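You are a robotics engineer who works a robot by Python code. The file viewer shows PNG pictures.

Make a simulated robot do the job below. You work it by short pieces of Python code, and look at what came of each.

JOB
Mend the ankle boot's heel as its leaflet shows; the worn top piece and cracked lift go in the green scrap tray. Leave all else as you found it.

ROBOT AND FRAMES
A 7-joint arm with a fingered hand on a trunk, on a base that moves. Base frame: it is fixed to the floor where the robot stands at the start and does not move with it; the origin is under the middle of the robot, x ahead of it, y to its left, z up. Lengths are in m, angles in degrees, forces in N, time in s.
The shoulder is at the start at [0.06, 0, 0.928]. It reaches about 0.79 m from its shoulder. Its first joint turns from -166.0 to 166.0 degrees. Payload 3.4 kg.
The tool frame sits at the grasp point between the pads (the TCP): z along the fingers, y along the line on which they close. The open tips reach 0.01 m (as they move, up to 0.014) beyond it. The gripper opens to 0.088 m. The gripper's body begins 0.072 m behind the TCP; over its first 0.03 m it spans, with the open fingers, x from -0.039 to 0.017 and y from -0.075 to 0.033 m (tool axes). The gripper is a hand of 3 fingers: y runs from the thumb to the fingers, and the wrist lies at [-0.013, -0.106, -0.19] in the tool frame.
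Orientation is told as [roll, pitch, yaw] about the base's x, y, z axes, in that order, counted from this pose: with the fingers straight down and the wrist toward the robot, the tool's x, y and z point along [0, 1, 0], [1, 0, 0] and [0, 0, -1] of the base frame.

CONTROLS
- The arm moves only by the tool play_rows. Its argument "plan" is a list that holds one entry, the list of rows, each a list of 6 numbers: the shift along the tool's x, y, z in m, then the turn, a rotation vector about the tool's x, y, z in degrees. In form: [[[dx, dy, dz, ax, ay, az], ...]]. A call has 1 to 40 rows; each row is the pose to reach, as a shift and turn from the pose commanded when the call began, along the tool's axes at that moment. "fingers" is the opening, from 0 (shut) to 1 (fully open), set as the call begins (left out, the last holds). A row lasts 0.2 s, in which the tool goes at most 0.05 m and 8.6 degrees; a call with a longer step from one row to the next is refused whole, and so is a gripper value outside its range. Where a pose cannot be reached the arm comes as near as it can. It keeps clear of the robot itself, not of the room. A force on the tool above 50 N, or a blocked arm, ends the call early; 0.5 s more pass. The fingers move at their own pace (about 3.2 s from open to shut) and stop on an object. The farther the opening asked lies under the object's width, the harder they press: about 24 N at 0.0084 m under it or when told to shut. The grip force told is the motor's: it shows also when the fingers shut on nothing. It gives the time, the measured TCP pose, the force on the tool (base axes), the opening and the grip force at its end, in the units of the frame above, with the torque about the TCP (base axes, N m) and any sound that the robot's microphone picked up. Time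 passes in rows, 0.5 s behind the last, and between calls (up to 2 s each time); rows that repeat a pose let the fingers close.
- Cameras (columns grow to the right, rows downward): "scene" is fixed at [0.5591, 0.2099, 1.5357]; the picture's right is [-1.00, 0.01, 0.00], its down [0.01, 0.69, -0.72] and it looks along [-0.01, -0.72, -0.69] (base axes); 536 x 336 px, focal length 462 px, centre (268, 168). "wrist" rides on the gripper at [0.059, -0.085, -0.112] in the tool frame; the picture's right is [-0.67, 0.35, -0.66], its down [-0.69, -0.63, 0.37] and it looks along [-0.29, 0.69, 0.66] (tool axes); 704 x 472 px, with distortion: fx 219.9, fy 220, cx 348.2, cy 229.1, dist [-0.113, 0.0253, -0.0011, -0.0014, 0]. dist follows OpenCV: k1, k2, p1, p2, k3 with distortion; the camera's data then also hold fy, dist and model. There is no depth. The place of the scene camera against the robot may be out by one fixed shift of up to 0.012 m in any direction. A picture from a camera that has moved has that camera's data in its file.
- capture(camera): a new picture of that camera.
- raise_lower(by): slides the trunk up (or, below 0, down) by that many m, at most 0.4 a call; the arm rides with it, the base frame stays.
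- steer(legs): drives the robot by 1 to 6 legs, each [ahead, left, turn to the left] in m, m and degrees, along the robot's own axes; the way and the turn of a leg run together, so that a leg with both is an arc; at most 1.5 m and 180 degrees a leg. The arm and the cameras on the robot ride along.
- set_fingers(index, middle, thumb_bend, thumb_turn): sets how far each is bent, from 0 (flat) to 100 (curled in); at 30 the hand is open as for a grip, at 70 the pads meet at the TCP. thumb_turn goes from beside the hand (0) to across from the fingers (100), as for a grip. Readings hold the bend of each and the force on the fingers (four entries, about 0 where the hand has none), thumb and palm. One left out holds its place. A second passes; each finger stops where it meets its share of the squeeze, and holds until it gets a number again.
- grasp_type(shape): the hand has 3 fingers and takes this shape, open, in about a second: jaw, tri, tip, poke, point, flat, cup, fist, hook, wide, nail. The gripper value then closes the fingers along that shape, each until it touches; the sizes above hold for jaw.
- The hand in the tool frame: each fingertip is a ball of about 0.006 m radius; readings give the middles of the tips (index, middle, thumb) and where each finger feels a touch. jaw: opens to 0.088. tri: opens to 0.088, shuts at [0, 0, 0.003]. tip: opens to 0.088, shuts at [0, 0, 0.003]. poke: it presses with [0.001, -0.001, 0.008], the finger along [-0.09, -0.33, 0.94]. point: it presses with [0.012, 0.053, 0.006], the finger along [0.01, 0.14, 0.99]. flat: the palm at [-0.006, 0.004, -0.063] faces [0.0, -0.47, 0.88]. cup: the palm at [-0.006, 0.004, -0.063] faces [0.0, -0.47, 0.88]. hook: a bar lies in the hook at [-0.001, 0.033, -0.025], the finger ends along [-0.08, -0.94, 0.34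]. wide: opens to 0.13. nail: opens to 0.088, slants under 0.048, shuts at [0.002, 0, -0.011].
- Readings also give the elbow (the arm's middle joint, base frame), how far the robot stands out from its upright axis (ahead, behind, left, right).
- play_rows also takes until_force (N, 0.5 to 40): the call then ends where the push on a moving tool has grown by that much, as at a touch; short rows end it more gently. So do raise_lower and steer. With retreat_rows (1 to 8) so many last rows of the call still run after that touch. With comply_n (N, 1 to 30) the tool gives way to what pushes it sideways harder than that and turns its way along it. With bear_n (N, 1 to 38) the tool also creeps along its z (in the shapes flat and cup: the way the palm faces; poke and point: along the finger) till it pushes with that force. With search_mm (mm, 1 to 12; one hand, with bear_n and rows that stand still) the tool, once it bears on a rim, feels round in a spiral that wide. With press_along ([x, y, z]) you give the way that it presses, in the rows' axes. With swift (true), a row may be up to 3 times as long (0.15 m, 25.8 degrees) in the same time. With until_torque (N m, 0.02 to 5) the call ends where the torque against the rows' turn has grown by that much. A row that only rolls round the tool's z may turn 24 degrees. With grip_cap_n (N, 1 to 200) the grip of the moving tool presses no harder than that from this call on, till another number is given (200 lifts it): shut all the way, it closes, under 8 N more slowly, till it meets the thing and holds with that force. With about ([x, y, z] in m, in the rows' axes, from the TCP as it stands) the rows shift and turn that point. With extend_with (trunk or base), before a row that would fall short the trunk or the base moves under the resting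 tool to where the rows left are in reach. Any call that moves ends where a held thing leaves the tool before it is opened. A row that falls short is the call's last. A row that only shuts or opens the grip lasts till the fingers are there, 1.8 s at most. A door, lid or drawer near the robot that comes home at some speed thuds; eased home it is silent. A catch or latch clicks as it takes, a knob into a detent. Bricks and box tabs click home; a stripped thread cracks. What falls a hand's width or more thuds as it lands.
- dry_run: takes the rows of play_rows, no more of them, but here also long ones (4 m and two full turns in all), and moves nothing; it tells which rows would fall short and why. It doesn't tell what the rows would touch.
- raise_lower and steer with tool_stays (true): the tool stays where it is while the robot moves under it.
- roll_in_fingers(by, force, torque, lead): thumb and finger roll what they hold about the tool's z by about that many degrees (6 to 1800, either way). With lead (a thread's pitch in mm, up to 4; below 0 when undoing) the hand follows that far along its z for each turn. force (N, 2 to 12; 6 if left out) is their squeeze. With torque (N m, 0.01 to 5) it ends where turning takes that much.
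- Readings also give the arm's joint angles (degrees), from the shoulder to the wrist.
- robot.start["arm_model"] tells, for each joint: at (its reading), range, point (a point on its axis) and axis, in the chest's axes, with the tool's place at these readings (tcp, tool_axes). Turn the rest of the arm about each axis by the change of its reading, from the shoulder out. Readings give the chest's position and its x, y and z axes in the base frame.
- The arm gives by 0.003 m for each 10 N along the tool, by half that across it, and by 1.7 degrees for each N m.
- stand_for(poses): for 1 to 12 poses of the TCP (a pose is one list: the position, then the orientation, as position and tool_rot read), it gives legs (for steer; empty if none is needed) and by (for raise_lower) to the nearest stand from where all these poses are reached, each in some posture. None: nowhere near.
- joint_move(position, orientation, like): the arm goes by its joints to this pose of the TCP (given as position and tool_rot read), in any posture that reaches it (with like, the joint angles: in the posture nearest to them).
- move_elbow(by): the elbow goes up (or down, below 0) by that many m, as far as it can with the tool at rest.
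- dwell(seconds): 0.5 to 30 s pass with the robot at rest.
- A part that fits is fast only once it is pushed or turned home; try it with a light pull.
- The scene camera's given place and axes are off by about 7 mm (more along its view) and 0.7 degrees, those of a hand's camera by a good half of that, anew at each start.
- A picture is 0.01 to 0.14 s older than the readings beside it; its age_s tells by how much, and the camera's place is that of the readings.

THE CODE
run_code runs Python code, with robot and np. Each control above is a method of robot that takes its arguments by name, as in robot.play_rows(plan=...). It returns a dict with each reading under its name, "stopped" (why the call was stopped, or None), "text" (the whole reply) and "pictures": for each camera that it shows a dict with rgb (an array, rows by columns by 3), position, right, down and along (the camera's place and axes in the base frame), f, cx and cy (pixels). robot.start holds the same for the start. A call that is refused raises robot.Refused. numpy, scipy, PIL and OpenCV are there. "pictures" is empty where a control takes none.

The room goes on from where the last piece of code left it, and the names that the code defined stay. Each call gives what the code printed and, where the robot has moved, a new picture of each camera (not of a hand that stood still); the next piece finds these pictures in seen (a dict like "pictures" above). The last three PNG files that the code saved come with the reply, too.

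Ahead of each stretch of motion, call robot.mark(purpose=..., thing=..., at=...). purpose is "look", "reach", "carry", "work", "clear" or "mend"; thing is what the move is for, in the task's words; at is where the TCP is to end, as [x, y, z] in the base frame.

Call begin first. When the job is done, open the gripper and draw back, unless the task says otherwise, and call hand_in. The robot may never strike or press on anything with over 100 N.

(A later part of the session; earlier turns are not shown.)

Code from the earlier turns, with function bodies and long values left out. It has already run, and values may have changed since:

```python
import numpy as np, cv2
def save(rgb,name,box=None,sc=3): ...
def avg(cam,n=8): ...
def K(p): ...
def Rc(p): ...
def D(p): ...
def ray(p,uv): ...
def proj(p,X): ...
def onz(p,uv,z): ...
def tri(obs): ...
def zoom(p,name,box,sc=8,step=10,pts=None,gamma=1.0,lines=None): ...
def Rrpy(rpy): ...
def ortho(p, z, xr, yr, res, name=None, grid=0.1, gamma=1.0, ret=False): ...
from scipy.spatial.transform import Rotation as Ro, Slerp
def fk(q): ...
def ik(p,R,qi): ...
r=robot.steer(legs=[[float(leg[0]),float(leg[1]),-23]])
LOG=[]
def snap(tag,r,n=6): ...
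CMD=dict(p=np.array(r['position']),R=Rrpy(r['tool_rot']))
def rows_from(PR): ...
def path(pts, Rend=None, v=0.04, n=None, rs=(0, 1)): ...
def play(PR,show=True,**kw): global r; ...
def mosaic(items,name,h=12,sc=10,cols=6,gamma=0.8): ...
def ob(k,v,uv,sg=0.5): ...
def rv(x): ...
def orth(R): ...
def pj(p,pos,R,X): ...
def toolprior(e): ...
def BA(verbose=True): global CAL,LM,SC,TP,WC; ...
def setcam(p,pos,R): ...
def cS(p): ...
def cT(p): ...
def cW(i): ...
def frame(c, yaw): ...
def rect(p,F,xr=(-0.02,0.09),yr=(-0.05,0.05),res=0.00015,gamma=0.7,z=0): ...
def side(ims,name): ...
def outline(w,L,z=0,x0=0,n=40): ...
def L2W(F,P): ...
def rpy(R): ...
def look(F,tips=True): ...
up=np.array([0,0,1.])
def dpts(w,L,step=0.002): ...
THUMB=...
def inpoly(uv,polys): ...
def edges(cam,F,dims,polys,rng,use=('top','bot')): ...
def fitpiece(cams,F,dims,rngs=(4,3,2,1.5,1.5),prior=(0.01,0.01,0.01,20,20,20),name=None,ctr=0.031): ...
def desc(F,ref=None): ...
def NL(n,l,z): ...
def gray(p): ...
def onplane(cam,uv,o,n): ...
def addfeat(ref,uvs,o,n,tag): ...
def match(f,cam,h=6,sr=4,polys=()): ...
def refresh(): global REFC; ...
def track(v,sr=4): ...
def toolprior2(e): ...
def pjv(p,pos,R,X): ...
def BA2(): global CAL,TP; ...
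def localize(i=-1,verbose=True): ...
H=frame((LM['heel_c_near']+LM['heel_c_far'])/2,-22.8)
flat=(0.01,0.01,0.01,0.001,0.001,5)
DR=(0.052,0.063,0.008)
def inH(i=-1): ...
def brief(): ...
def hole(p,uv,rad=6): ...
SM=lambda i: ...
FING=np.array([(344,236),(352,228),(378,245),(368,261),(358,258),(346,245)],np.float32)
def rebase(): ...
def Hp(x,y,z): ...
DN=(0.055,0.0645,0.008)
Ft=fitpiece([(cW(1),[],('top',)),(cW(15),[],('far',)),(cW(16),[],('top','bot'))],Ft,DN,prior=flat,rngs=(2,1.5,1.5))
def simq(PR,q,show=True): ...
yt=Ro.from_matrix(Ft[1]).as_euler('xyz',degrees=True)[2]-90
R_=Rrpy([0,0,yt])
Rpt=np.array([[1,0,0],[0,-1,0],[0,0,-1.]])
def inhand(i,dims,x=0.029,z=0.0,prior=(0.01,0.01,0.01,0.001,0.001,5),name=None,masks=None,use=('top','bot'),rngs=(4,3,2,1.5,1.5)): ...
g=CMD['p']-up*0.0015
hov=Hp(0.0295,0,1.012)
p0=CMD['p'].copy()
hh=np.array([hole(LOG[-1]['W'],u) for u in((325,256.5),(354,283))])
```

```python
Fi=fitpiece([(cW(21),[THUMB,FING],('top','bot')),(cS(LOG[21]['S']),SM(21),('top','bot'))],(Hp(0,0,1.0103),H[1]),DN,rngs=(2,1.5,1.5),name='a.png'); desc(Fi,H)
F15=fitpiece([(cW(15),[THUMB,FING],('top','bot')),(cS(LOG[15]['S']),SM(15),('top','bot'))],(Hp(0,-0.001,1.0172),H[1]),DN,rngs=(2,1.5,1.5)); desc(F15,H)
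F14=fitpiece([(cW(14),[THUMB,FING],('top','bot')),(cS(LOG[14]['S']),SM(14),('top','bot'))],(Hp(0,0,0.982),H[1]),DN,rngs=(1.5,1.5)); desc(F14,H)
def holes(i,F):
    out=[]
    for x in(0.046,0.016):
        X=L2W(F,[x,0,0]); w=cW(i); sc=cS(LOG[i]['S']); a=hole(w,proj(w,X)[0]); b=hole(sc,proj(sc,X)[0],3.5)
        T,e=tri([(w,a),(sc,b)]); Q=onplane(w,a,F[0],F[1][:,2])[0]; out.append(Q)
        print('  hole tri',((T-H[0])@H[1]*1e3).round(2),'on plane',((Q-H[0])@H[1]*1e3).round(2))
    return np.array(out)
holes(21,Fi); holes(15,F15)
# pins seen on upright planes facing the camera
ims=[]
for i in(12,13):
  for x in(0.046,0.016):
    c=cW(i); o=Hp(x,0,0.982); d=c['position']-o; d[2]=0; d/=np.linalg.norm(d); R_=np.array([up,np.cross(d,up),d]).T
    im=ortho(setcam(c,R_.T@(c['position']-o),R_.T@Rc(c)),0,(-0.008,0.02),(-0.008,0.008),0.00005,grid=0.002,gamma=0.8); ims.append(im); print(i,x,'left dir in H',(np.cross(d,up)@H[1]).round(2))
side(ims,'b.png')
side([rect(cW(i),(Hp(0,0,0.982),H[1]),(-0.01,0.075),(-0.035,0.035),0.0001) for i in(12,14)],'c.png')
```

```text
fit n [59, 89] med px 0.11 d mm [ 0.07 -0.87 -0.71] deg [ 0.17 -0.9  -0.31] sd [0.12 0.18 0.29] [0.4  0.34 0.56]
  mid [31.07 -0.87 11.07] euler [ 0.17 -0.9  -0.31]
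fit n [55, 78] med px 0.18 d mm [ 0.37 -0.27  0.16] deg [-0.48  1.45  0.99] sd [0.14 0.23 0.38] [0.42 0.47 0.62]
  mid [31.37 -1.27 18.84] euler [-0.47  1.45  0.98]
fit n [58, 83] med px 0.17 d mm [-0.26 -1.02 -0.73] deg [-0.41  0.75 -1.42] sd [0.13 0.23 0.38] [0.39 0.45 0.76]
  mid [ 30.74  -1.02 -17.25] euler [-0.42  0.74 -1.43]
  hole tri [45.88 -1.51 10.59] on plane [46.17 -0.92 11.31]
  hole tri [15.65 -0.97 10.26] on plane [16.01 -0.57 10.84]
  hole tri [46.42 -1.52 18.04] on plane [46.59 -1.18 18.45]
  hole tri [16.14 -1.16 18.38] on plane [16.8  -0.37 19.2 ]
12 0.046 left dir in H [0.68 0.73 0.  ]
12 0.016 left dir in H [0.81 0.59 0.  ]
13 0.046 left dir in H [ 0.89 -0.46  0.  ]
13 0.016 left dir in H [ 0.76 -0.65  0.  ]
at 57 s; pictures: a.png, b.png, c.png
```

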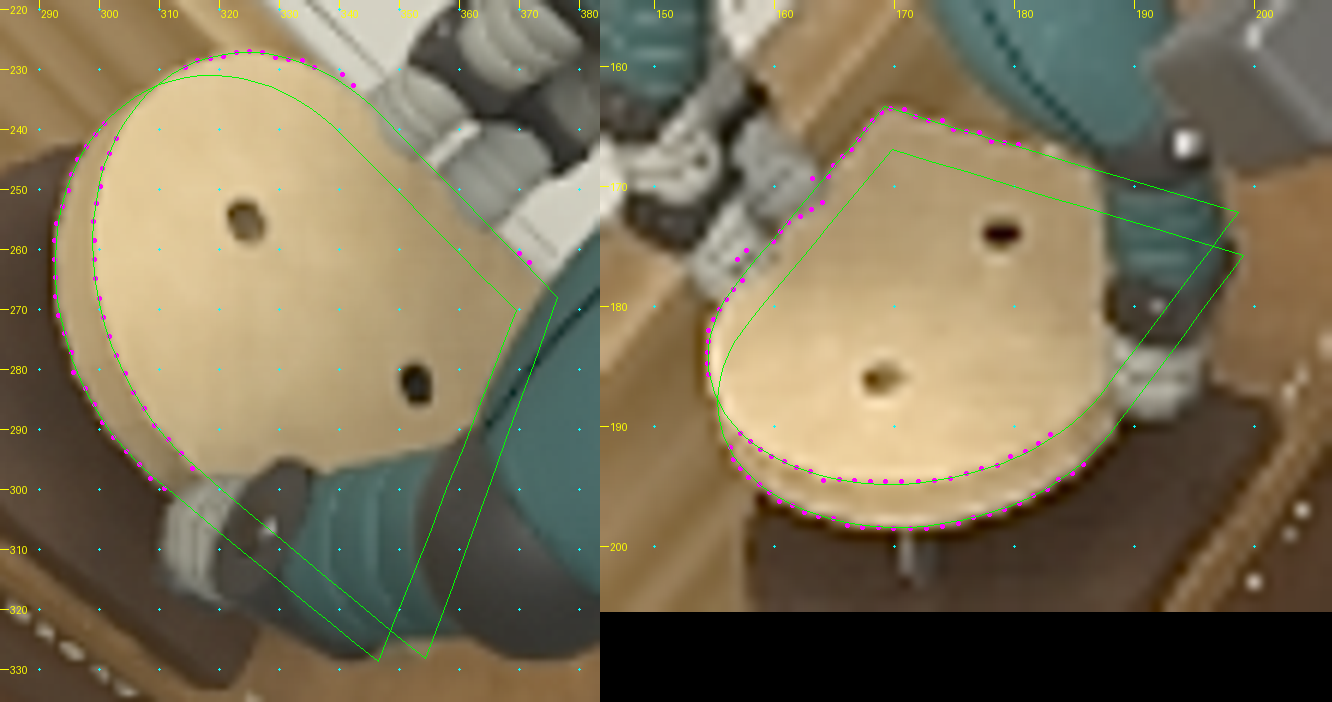

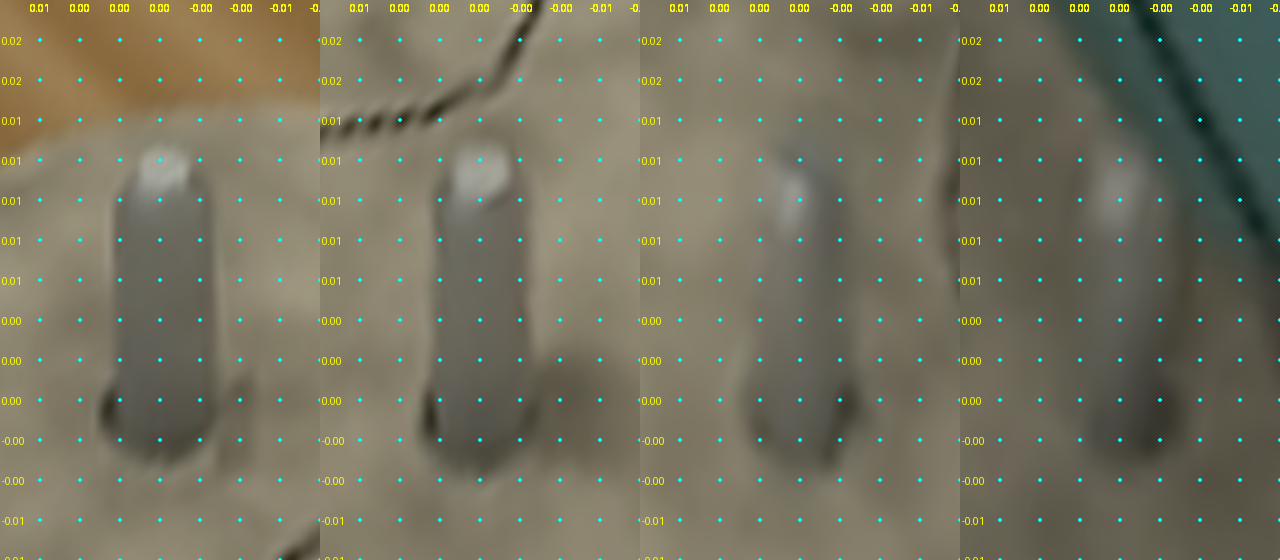

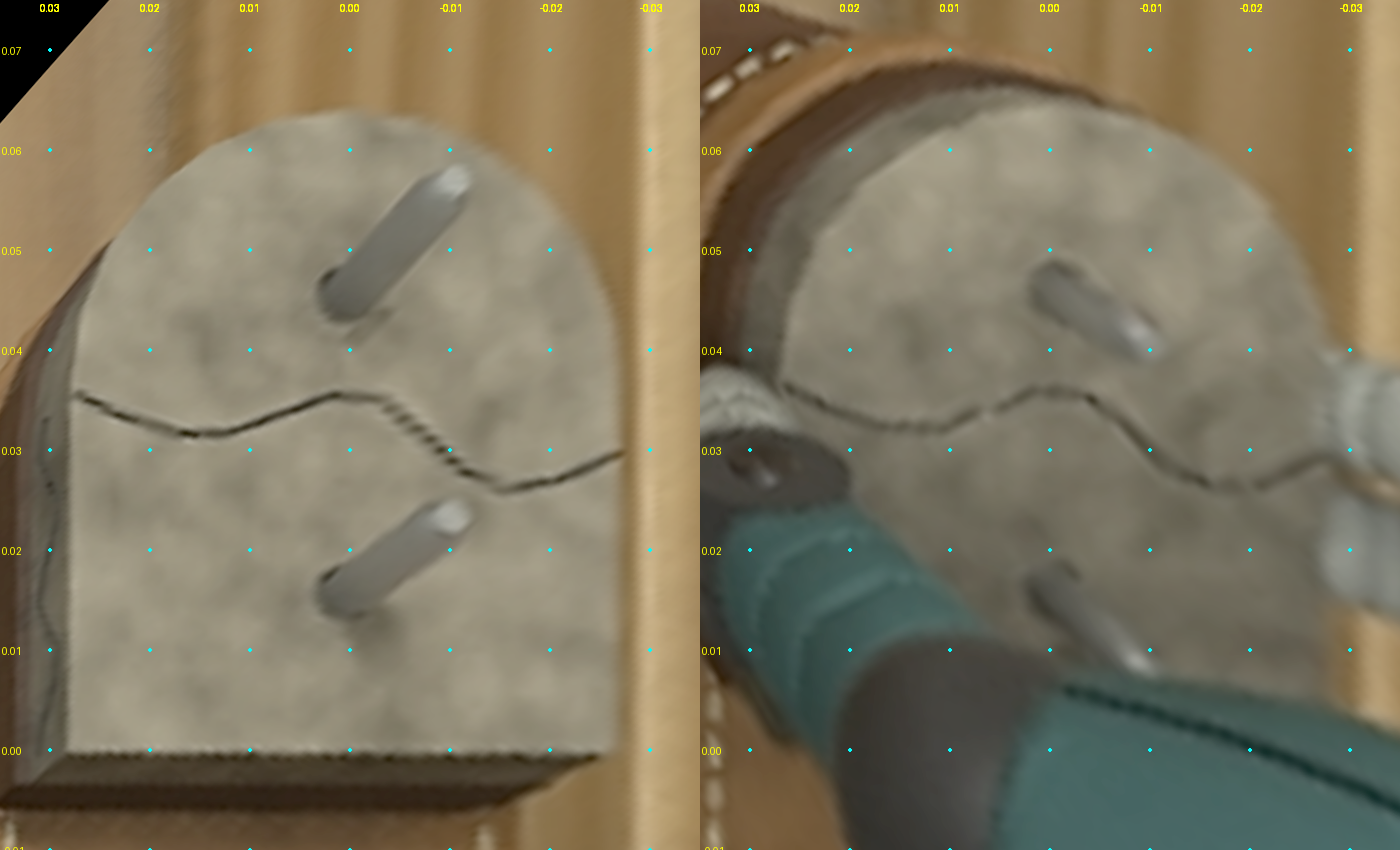

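```python
rebase()
Rn=H[1]@rv(np.radians([0,0.5,0.6]))@H[1].T@CMD['R']; g=CMD['p']+H[1]@[-0.0002,0.0006,0]
robot.mark(purpose='work',thing='new tan lift onto the pins',at=[*g[:2].round(4).tolist(),0.982])
play([(g-up*z/1000,Rn) for z in (2,5,7,8.5,10,12,15,19,23,26,28,30,31.5)],until_force=6,show=False); brief()
snap('insert_tan',r); localize(); print(inH()); look((Hp(0,0,TP[-1][0][2]-0.001),H[1]))
```

```text
{'t': 59.8, 'stopped': None, 'position': [0.6854, -0.3218, 0.9824], 'force': [-0.5, 0.6, 3.0], 'mean force': None, 'ft_torque': [-0.04, -0.06, -0.03], 'grip_width': 0.0434, 'grip_force': 23.8, 'finger forces': [15.6, 8.1, 0.0, 0.0, 24.2, 0.0], 'touch': [[0.0054, 0.028, 0.0032], [-0.0102, 0.0277, 0.0033], [0.0002, -0.0278, 0.0023]], 'heard': None, 'joint angles': [30.5, 21.4, 28.8, 75.0, -7.8, 49.2, -4.7]}
loc 22 [ 0.6853 -0.3223  0.9827] [ -0.46   0.09 -22.25] n 58 res 0.03 vs reading [-0.2 -0.2 -0.4]
[ 28.91   0.17 -15.82]
tool [ 0.6853 -0.3223  0.9827] [ -0.46   0.09 -22.25] tips in piece frame [[0.035, -0.0295, -0.0019], [0.0199, -0.0311, -0.0032], [0.0287, 0.0316, -0.0005]]
at 60 s; pictures: scene, wrist, a.png, b.png, c.png
```

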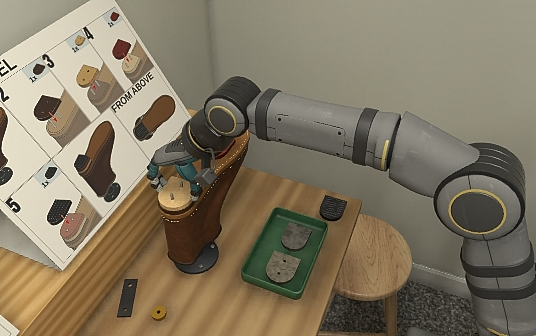

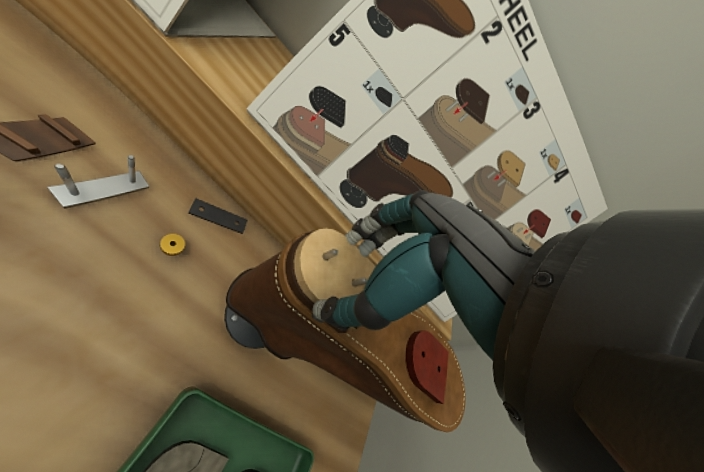

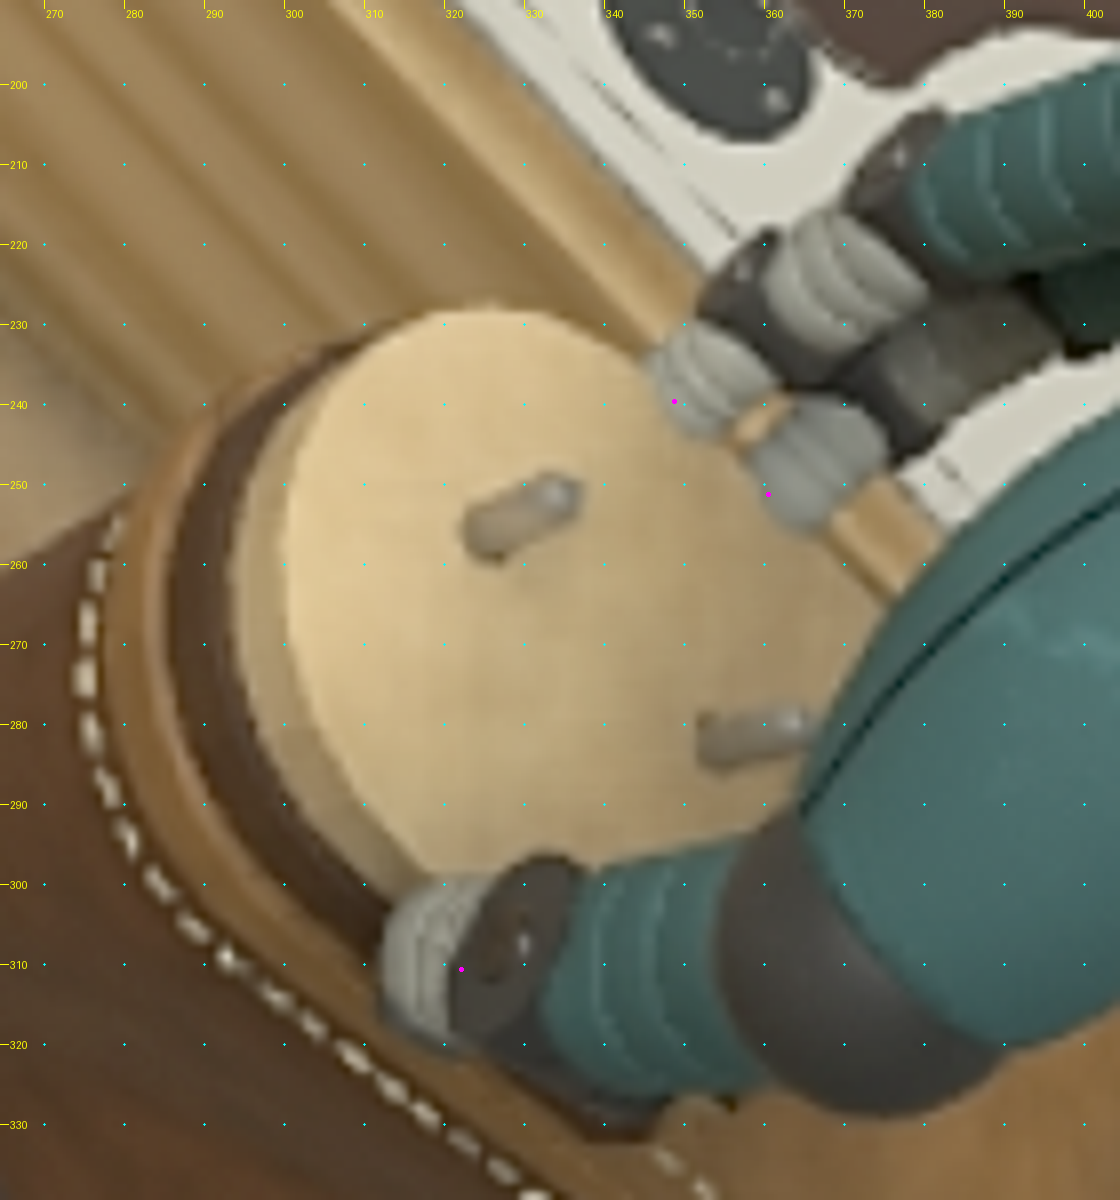

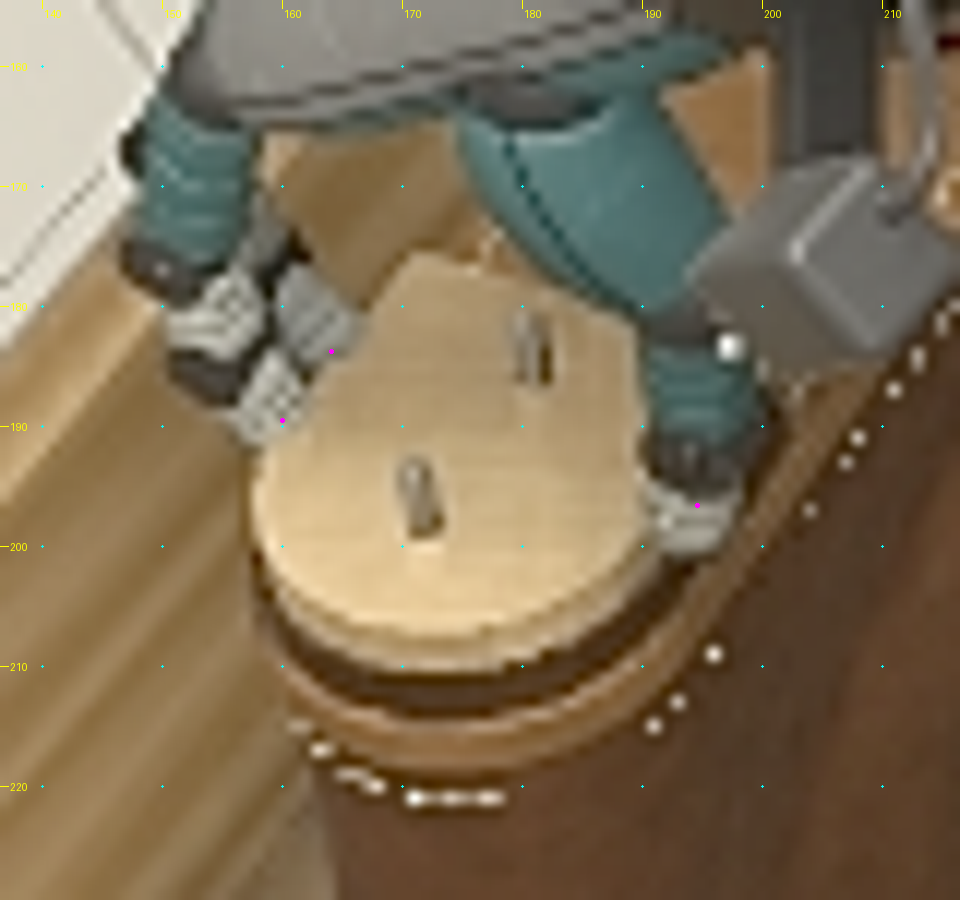

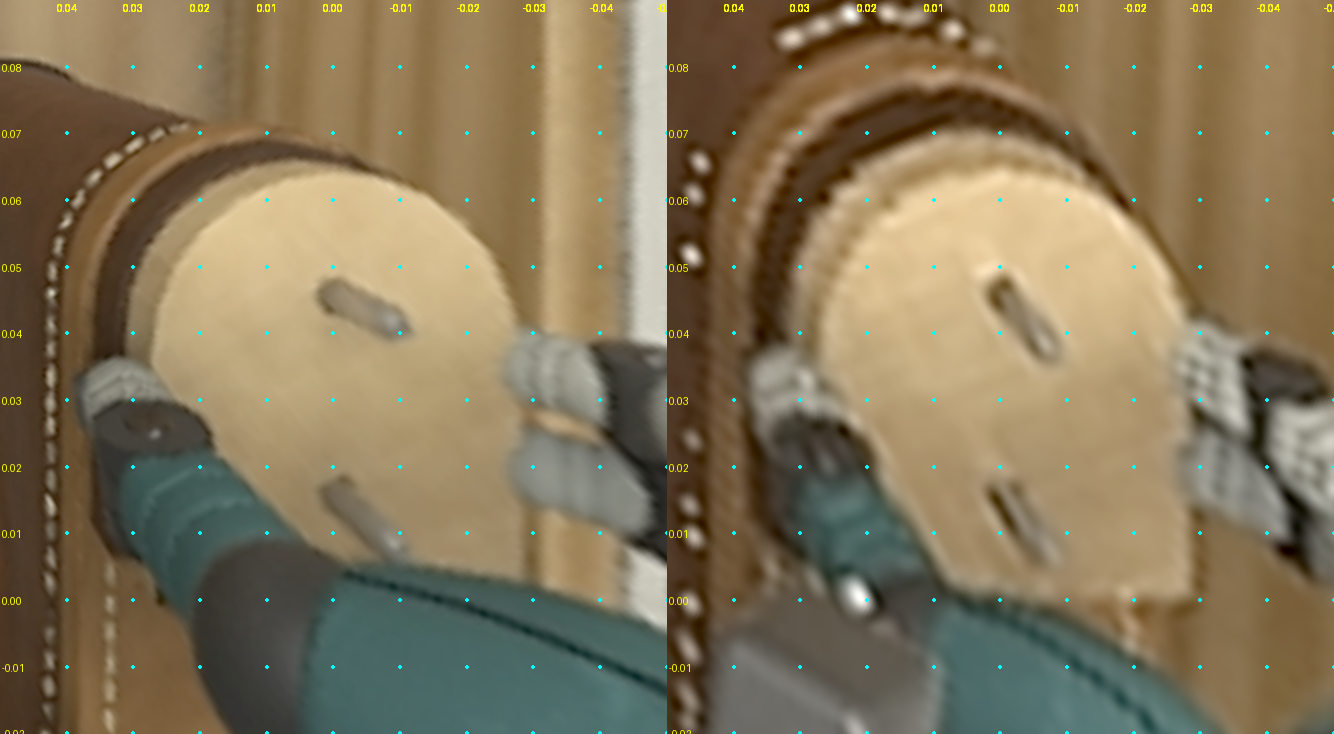

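```python
g=CMD['p'].copy(); G_tan=g.copy()
robot.mark(purpose='work',thing='new tan lift (press home)',at=[*g[:2].round(4).tolist(),0.981])
play([(g-up*z/1000,CMD['R']) for z in (2,4,5)],show=False); brief(); print(r['text'][-60:])
snap('press_tan',r); localize(); print(inH())
for i in(22,23):
    Fi=fitpiece([(cW(i),[THUMB,FING],('top','bot')),(cS(LOG[i]['S']),SM(i),('top','bot'))],(Hp(0,0,0.982),H[1]),DN,rngs=(2,1.5,1.5)); desc(Fi,H)
side([rect(cW(i),(Hp(0,0,0.982),H[1]),(-0.01,0.075),(-0.035,0.04),0.00013) for i in(13,22,23)],'c.png')
```

```text
{'t': 60.7, 'stopped': None, 'position': [0.6858, -0.3224, 0.9804], 'force': [1.0, 0.2, 12.6], 'mean force': None, 'ft_torque': [-0.03, 0.01, 0.04], 'grip_width': 0.0434, 'grip_force': 24.2, 'finger forces': [15.8, 8.6, 0.0, 0.1, 24.1, 0.1], 'touch': [[0.0054, 0.028, 0.0033], [-0.0089, 0.0279, 0.0027], [-0.0004, -0.0276, 0.0032]], 'heard': None, 'joint angles': [30.6, 21.2, 28.8, 75.7, -7.7, 48.4, -4.8]}
 0.0012], [0.3936, 0.9193, -0.0005], [-0.0009, 0.0009, 1.0]]
loc 23 [ 0.6852 -0.3224  0.9817] [ -0.53  -0.33 -22.25] n 61 res 0.03 vs reading [-0.5 -0.   0.5]
[ 28.77   0.22 -16.83]
fit n [60, 86] med px 0.11 d mm [-0.61 -0.95 -1.1 ] deg [-0.25  0.02  0.91] sd [0.12 0.2  0.31] [0.35 0.34 0.49]
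  mid [ 30.39  -0.95 -17.62] euler [-0.25  0.03  0.91]
fit n [60, 84] med px 0.11 d mm [-0.57 -0.94 -1.13] deg [-0.3  -0.01  0.55] sd [0.13 0.21 0.31] [0.36 0.34 0.47]
  mid [ 30.43  -0.94 -17.65] euler [-0.3  -0.01  0.55]
at 61 s; pictures: scene, wrist, c.png
```

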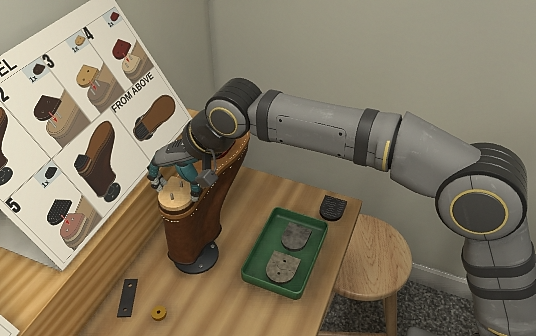

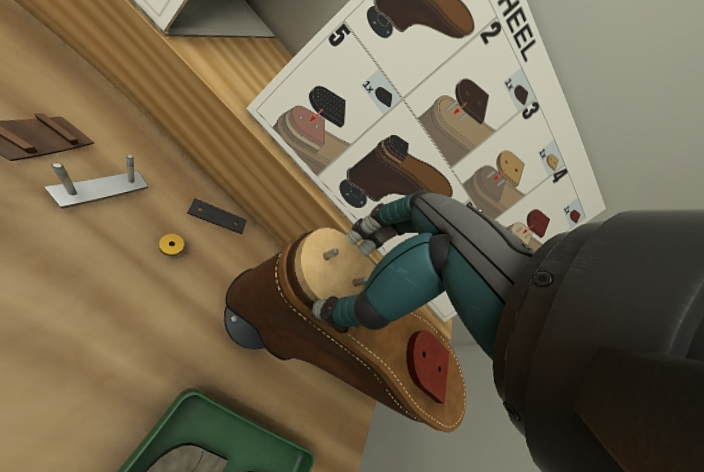

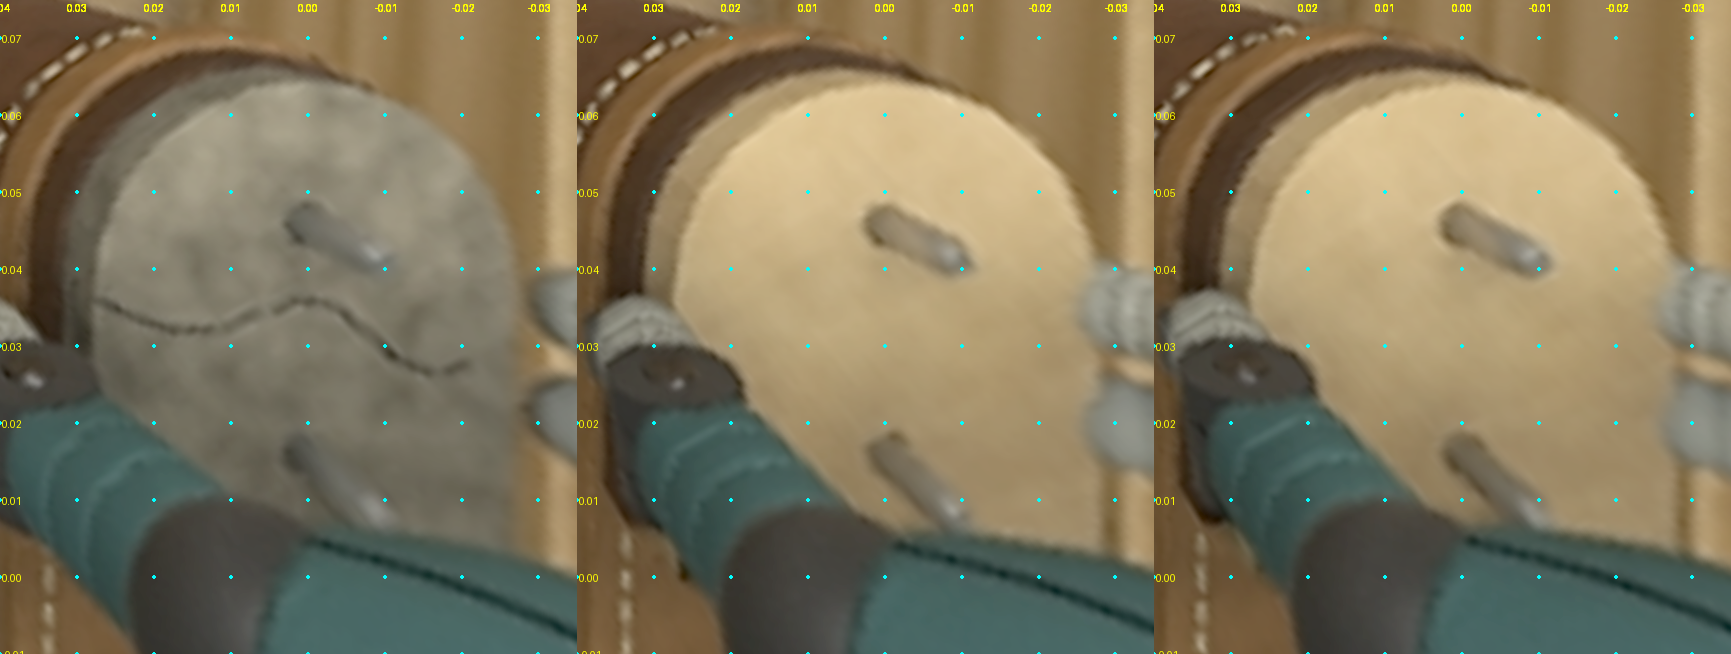

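```python
Fp=fitpiece([(cW(23),[],('top','bot')),(cW(12),[THUMB,THUMB+[-5,10]],('top','bot')),(cS(LOG[17]['S']),[],('top','bot'))],(Hp(-0.139,-0.001,0.9735),H[1]),DR,prior=flat,rngs=(3,2,1.5,1.5)); desc(Fp,H)
yp=Ro.from_matrix(Fp[1]).as_euler('xyz',degrees=True)[2]-90
robot.mark(purpose='clear',thing='new tan lift',at=TP[22][0].round(4).tolist())
play([(G_tan+up*0.001,CMD['R'])]*3,fingers=0.77,show=False); brief()
snap('released_tan',r,3); localize(); rebase()
G=L2W(Fp,[0.029,0.0005,0.005])[0]
if r['grip_width']>0.061 and abs(yp+23)<5:
    robot.mark(purpose='reach',thing='red lift',at=(G-up*0.004).round(4).tolist())
    play(path([CMD['p']+up*0.04,G+up*0.04,G],Rrpy([0,0,yp]),v=0.03),show=False); brief()
    snap('at_red2',r); localize(); print(inH()); look(Fp)
```

```text
fit n [144, 68, 143] med px 0.1 d mm [0.64 1.11 0.04] deg [ 0.   -0.   -1.81] sd [0.08 0.07 0.09] [0.   0.   0.21]
  mid [-107.36    0.11  -24.98] euler [ 0.   -0.   -1.81]
{'t': 61.8, 'stopped': None, 'position': [0.6857, -0.3214, 0.9796], 'force': [-1.2, 0.1, -0.2], 'mean force': [0.27, -0.04, 1.26], 'ft_torque': [0.01, -0.01, -0.01], 'grip_width': 0.0691, 'grip_force': 0.0, 'finger forces': [0.0, 0.0, 0.1, 0.0, 0.1, 0.0], 'touch': None, 'heard': None, 'joint angles': [30.5, 21.2, 28.7, 75.6, -7.6, 49.0, -4.7]}
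loc 24 [ 0.6849 -0.322   0.9803] [ -0.43   0.18 -22.2 ] n 63 res 0.03 vs reading [-1.1  0.5 -0.1]
{'t': 64.1, 'stopped': None, 'position': [0.6332, -0.4482, 0.9785], 'force': [0.4, -0.3, 0.6], 'mean force': None, 'ft_torque': [0.0, -0.01, 0.01], 'grip_width': 0.067, 'grip_force': 0.1, 'finger forces': [0.0, 0.1, 0.0, 0.0, 0.0, 0.0], 'touch': None, 'heard': None, 'joint angles': [43.3, 32.9, 30.2, 59.8, -4.1, 55.6, -19.6]}
loc 25 [ 0.6318 -0.4486  0.9794] [  0.15   0.06 -24.6 ] n 21 res 0.07 vs reading [-1.  -0.3  0.5]
[-108.27    0.53  -19.08]
tool [ 0.6318 -0.4486  0.9794] [  0.15   0.06 -24.6 ] tips in piece frame [[0.0358, -0.0397, 0.0018], [0.0209, -0.0392, 0.0019], [0.0307, 0.0411, 0.0045]]
at 64 s; pictures: scene, wrist, a.png, b.png, c.png
```

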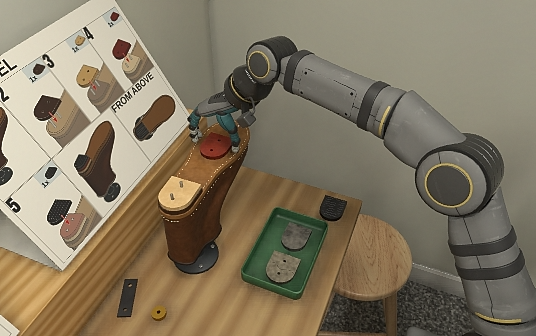

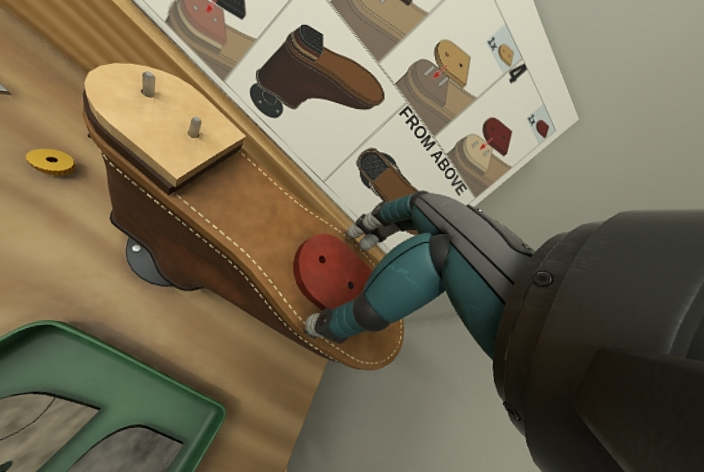

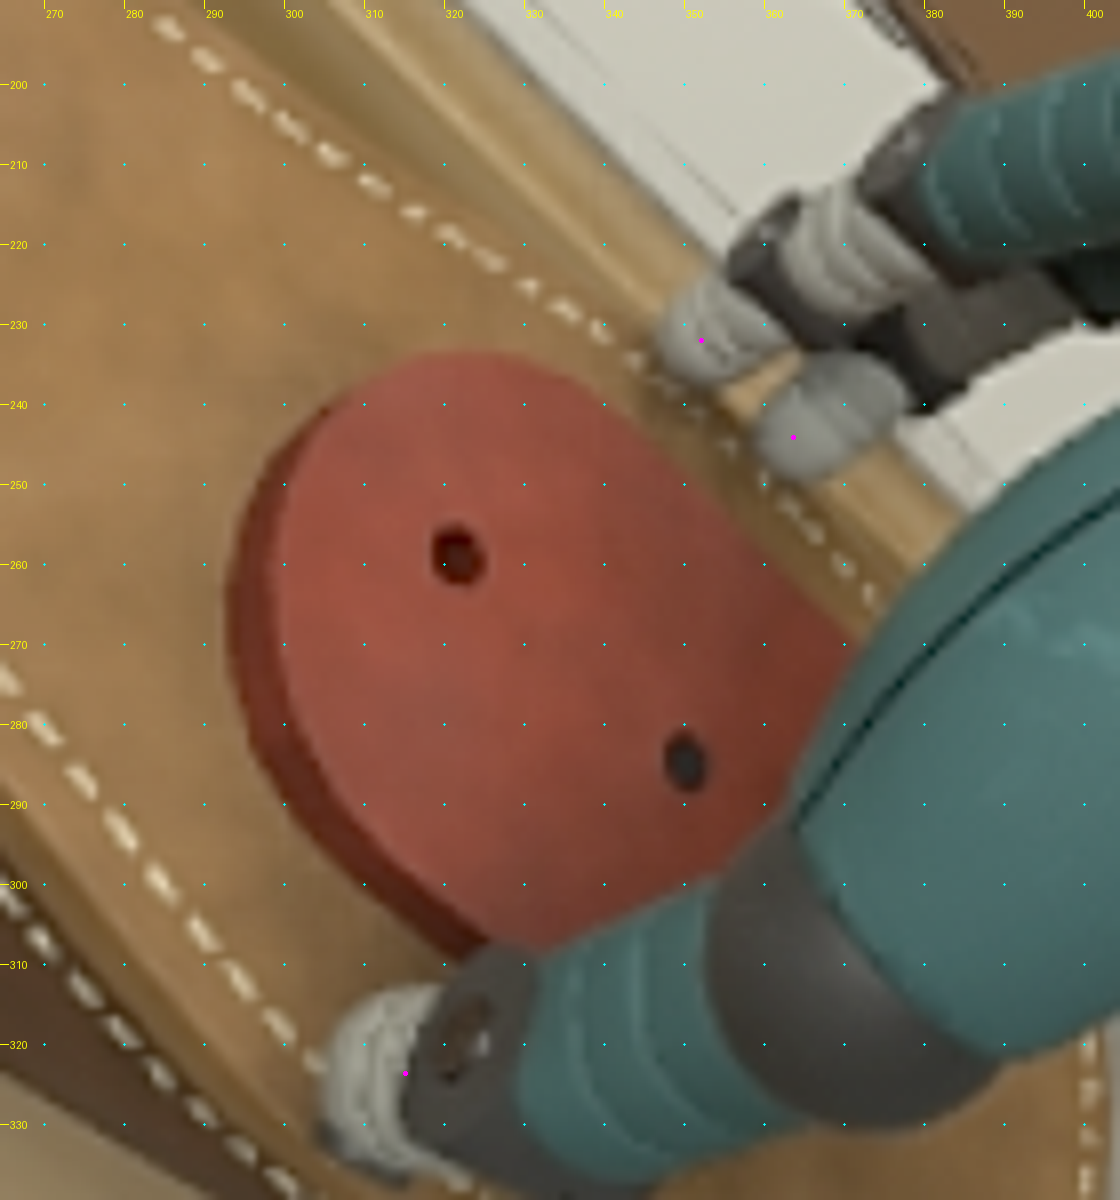

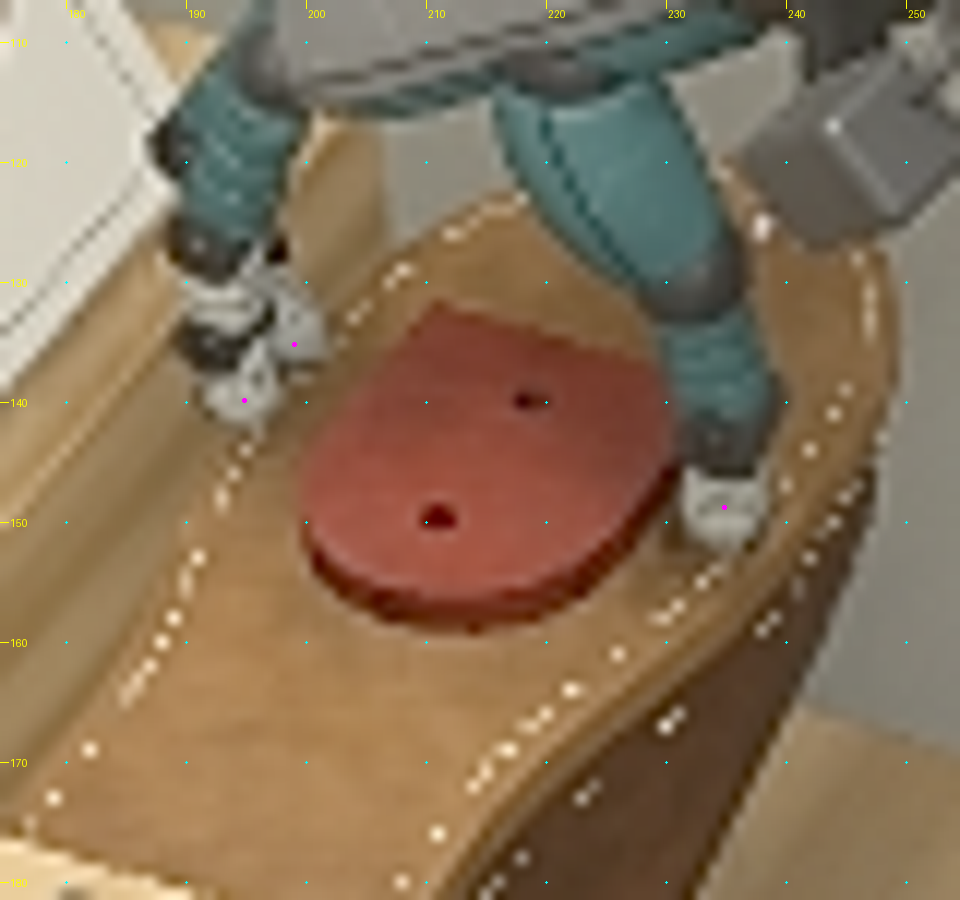

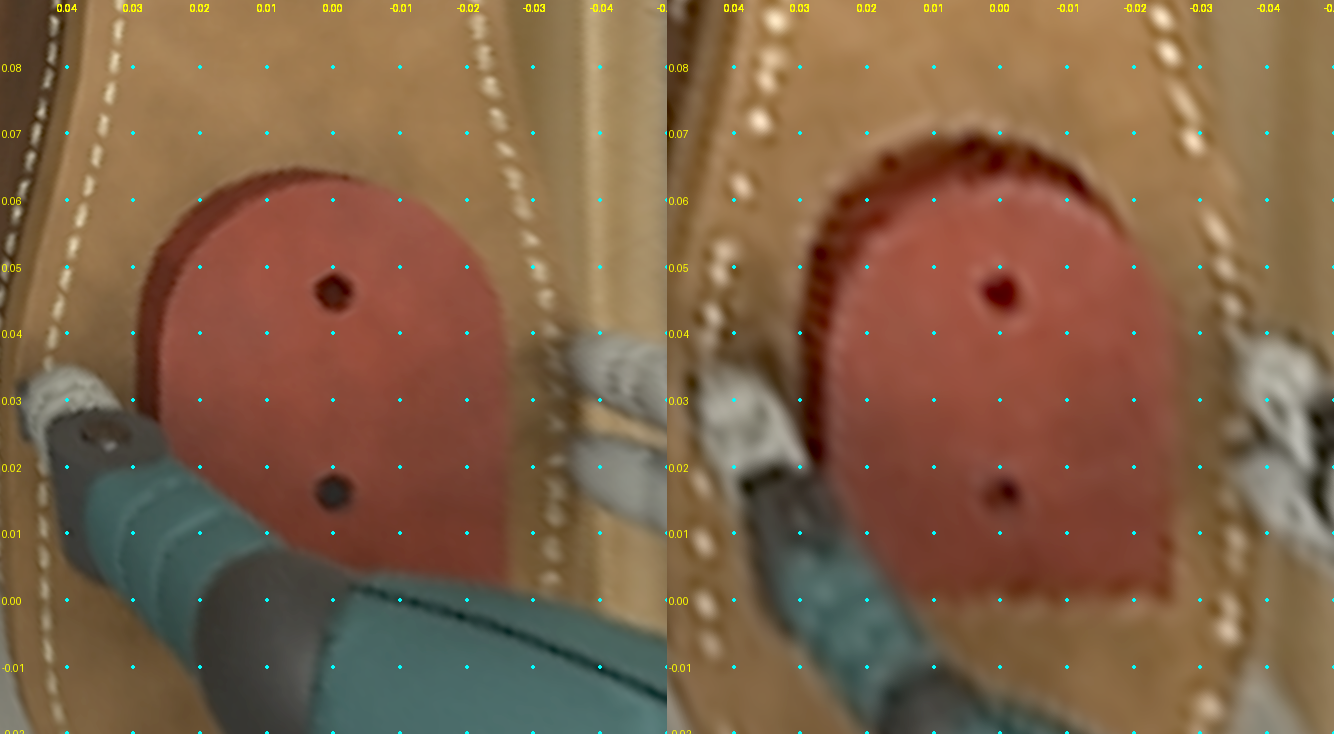

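```python
rebase(); g=L2W(Fp,[0.029,0.0003,0])[0]; g[2]=0.9722
play(path([g],n=2),fingers=0.70,show=False); brief()
play([(g,CMD['R'])]*5,fingers=0.36,show=False); brief()
snap('grip_red2',r); localize(); hh=np.array([hole(LOG[-1]['W'],u) for u in((325,256.5),(354,283))]); print(hh)
zoom(LOG[-1]['W'],'a.png',(265,190,405,340),8,gamma=0.7)
if not r['stopped'] and r['grip_force']>20 and np.abs(hh-[[325.4,256.7],[354,283.1]]).max()<2.0:
    off=TP[-1][0]-CMD['p']; off[2]=0; CMD['p']=CMD['p']+off
    hov=Hp(0.0293,0.0003,1.0095)
    robot.mark(purpose='carry',thing='red lift to the heel pins',at=hov.round(4).tolist())
    PR=path([CMD['p']+up*0.055,hov+up*0.02-H[1][:,0]*0.02,hov],Rrpy([0,0,-22.6]),v=0.028)
    play(PR,show=False); brief(); snap('hover_red',r); localize(); print(inH()); i=len(LOG)-1
    look((Hp(0,0,TP[-1][0][2]-0.001),H[1]))
    Fi=fitpiece([(cW(i),[THUMB,FING],('top','bot')),(cS(LOG[i]['S']),SM(i),('top','bot'))],(Hp(0,0,TP[-1][0][2]-0.001),H[1]),DR,rngs=(3,2,1.5,1.5),name='b.png'); desc(Fi,H); holes(i,Fi)
```

```text
{'t': 65.1, 'stopped': None, 'position': [0.6312, -0.4503, 0.9747], 'force': [0.6, -0.6, 5.7], 'mean force': None, 'ft_torque': [-0.08, -0.12, -0.01], 'grip_width': 0.0606, 'grip_force': 0.0, 'finger forces': [1.0, 3.7, 0.0, 0.1, 0.7, 0.0], 'touch': [[0.0088, 0.0398, 0.01], [-0.0083, 0.0358, 0.0101], [0.0034, -0.0405, 0.0102]], 'heard': None, 'joint angles': [43.5, 33.0, 30.2, 60.5, -4.0, 54.9, -19.9]}
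{'t': 66.9, 'stopped': None, 'position': [0.6309, -0.4504, 0.9748], 'force': [0.1, -0.1, 6.1], 'mean force': [0.22, -0.16, 5.63], 'ft_torque': [-0.02, -0.05, 0.04], 'grip_width': 0.0408, 'grip_force': 24.1, 'finger forces': [18.4, 9.9, 0.0, 0.0, 24.8, 0.1], 'touch': [[0.0047, 0.0246, 0.0041], [-0.0092, 0.0247, 0.004], [0.0006, -0.0282, 0.0035]], 'heard': None, 'joint angles': [43.7, 32.9, 30.3, 60.8, -3.8, 54.5, -20.0]}
loc 26 [ 0.6312 -0.4499  0.9753] [  0.08  -0.22 -24.57] n 19 res 0.06 vs reading [-0.7  0.7  0.1]
[[323.05881103 257.32895378]
 [352.32445309 283.94889029]]
at 67 s; pictures: scene, wrist, a.png
```

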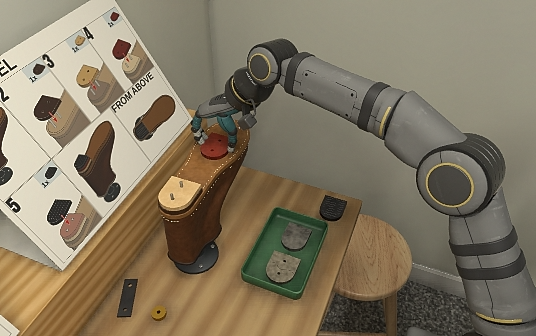

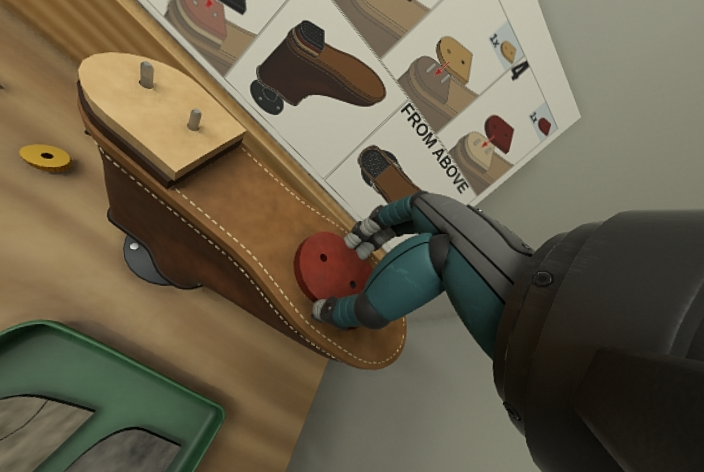

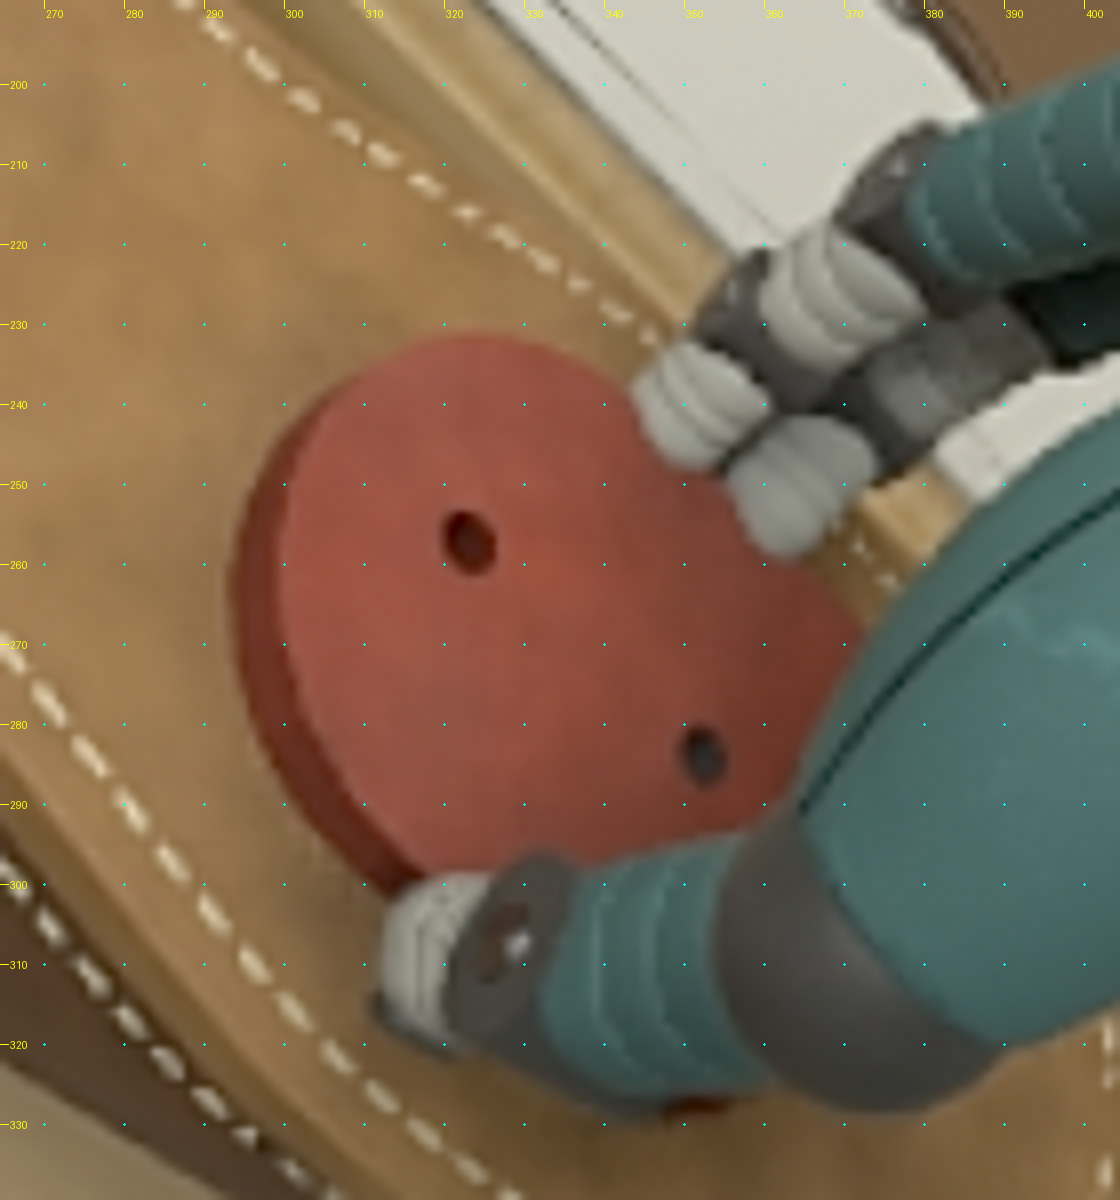

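```python
h0=hh.copy(); off=TP[-1][0]-CMD['p']; off[2]=0; CMD['p']=CMD['p']+off
hov=Hp(0.0293,0.0,1.0105)
robot.mark(purpose='carry',thing='red lift to the heel pins',at=hov.round(4).tolist())
p0=CMD['p'].copy()
play([(p0+up*z/1000,CMD['R']) for z in (3,8,14)],show=False); brief()
snap('lift_red',r,3); localize(); hh=np.array([hole(LOG[-1]['W'],u) for u in h0]); print(hh)
zoom(LOG[-1]['W'],'a.png',(265,190,405,340),8,gamma=0.7)
if not r['stopped'] and r['grip_force']>20 and np.abs(hh-h0).max()<2.0:
    PR=path([CMD['p']+up*0.04,hov+up*0.02-H[1][:,0]*0.02,hov],Rrpy([0,0,-22.6]),v=0.028)
    play(PR,show=False); brief(); snap('hover_red',r); localize(); print(inH()); i=len(LOG)-1
    look((Hp(0,0,TP[-1][0][2]-0.0018),H[1]))
    Fi=fitpiece([(cW(i),[THUMB,FING],('top','bot')),(cS(LOG[i]['S']),SM(i),('top','bot'))],(Hp(0,0,TP[-1][0][2]-0.0018),H[1]),DR,rngs=(3,2,1.5,1.5),name='b.png'); desc(Fi,H); holes(i,Fi)
```

```text
{'t': 67.9, 'stopped': None, 'position': [0.6318, -0.451, 0.9858], 'force': [0.0, -0.1, -1.0], 'mean force': None, 'ft_torque': [0.01, 0.02, 0.01], 'grip_width': 0.0407, 'grip_force': 24.0, 'finger forces': [15.1, 8.5, 0.0, 0.1, 23.6, 0.0], 'touch': [[0.0049, 0.0251, 0.0029], [-0.009, 0.0245, 0.0028], [-0.0003, -0.0275, 0.0028]], 'heard': None, 'joint angles': [42.9, 33.1, 30.0, 58.1, -4.1, 57.1, -19.6]}
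loc 27 [ 0.6311 -0.4496  0.9858] [  0.13   0.02 -24.6 ] n 21 res 0.07 vs reading [0.2 1.6 0.2]
[[323.09736933 257.28487864]
 [352.34226911 283.97796264]]
{'t': 70.3, 'stopped': None, 'position': [0.6849, -0.3214, 1.0106], 'force': [0.0, 0.2, -0.7], 'mean force': None, 'ft_torque': [-0.01, -0.01, 0.0], 'grip_width': 0.0403, 'grip_force': 23.8, 'finger forces': [14.7, 8.4, 0.1, 0.0, 23.2, 0.0], 'touch': [[0.006, 0.0244, 0.0038], [-0.0099, 0.0248, 0.0036], [-0.0002, -0.0271, 0.0027]], 'heard': None, 'joint angles': [30.0, 21.9, 29.3, 69.2, -8.3, 54.5, -3.9]}
loc 28 [ 0.6857 -0.3223  1.0108] [ -0.16  -0.02 -22.64] n 65 res 0.03 vs reading [ 0.3 -0.2  0. ]
[29.11 -0.21 12.25]
tool [ 0.6857 -0.3223  1.0108] [ -0.16  -0.02 -22.64] tips in piece frame [[0.0351, -0.0272, 0.0001], [0.0194, -0.0281, -0.0008], [0.0294, 0.0298, -0.0014]]
fit n [54, 83] med px 0.1 d mm [-0.13  0.14 -0.78] deg [ 0.16 -0.13  0.37] sd [0.13 0.2  0.32] [0.41 0.38 0.58]
  mid [30.87  0.14  9.67] euler [ 0.16 -0.13  0.37]
  hole tri [45.87  0.03  9.46] on plane [45.98  0.26  9.71]
  hole tri [14.53 -1.38  7.99] on plane [15.56 -0.21  9.64]
at 70 s; pictures: scene, wrist, a.png, c.png, b.png
```

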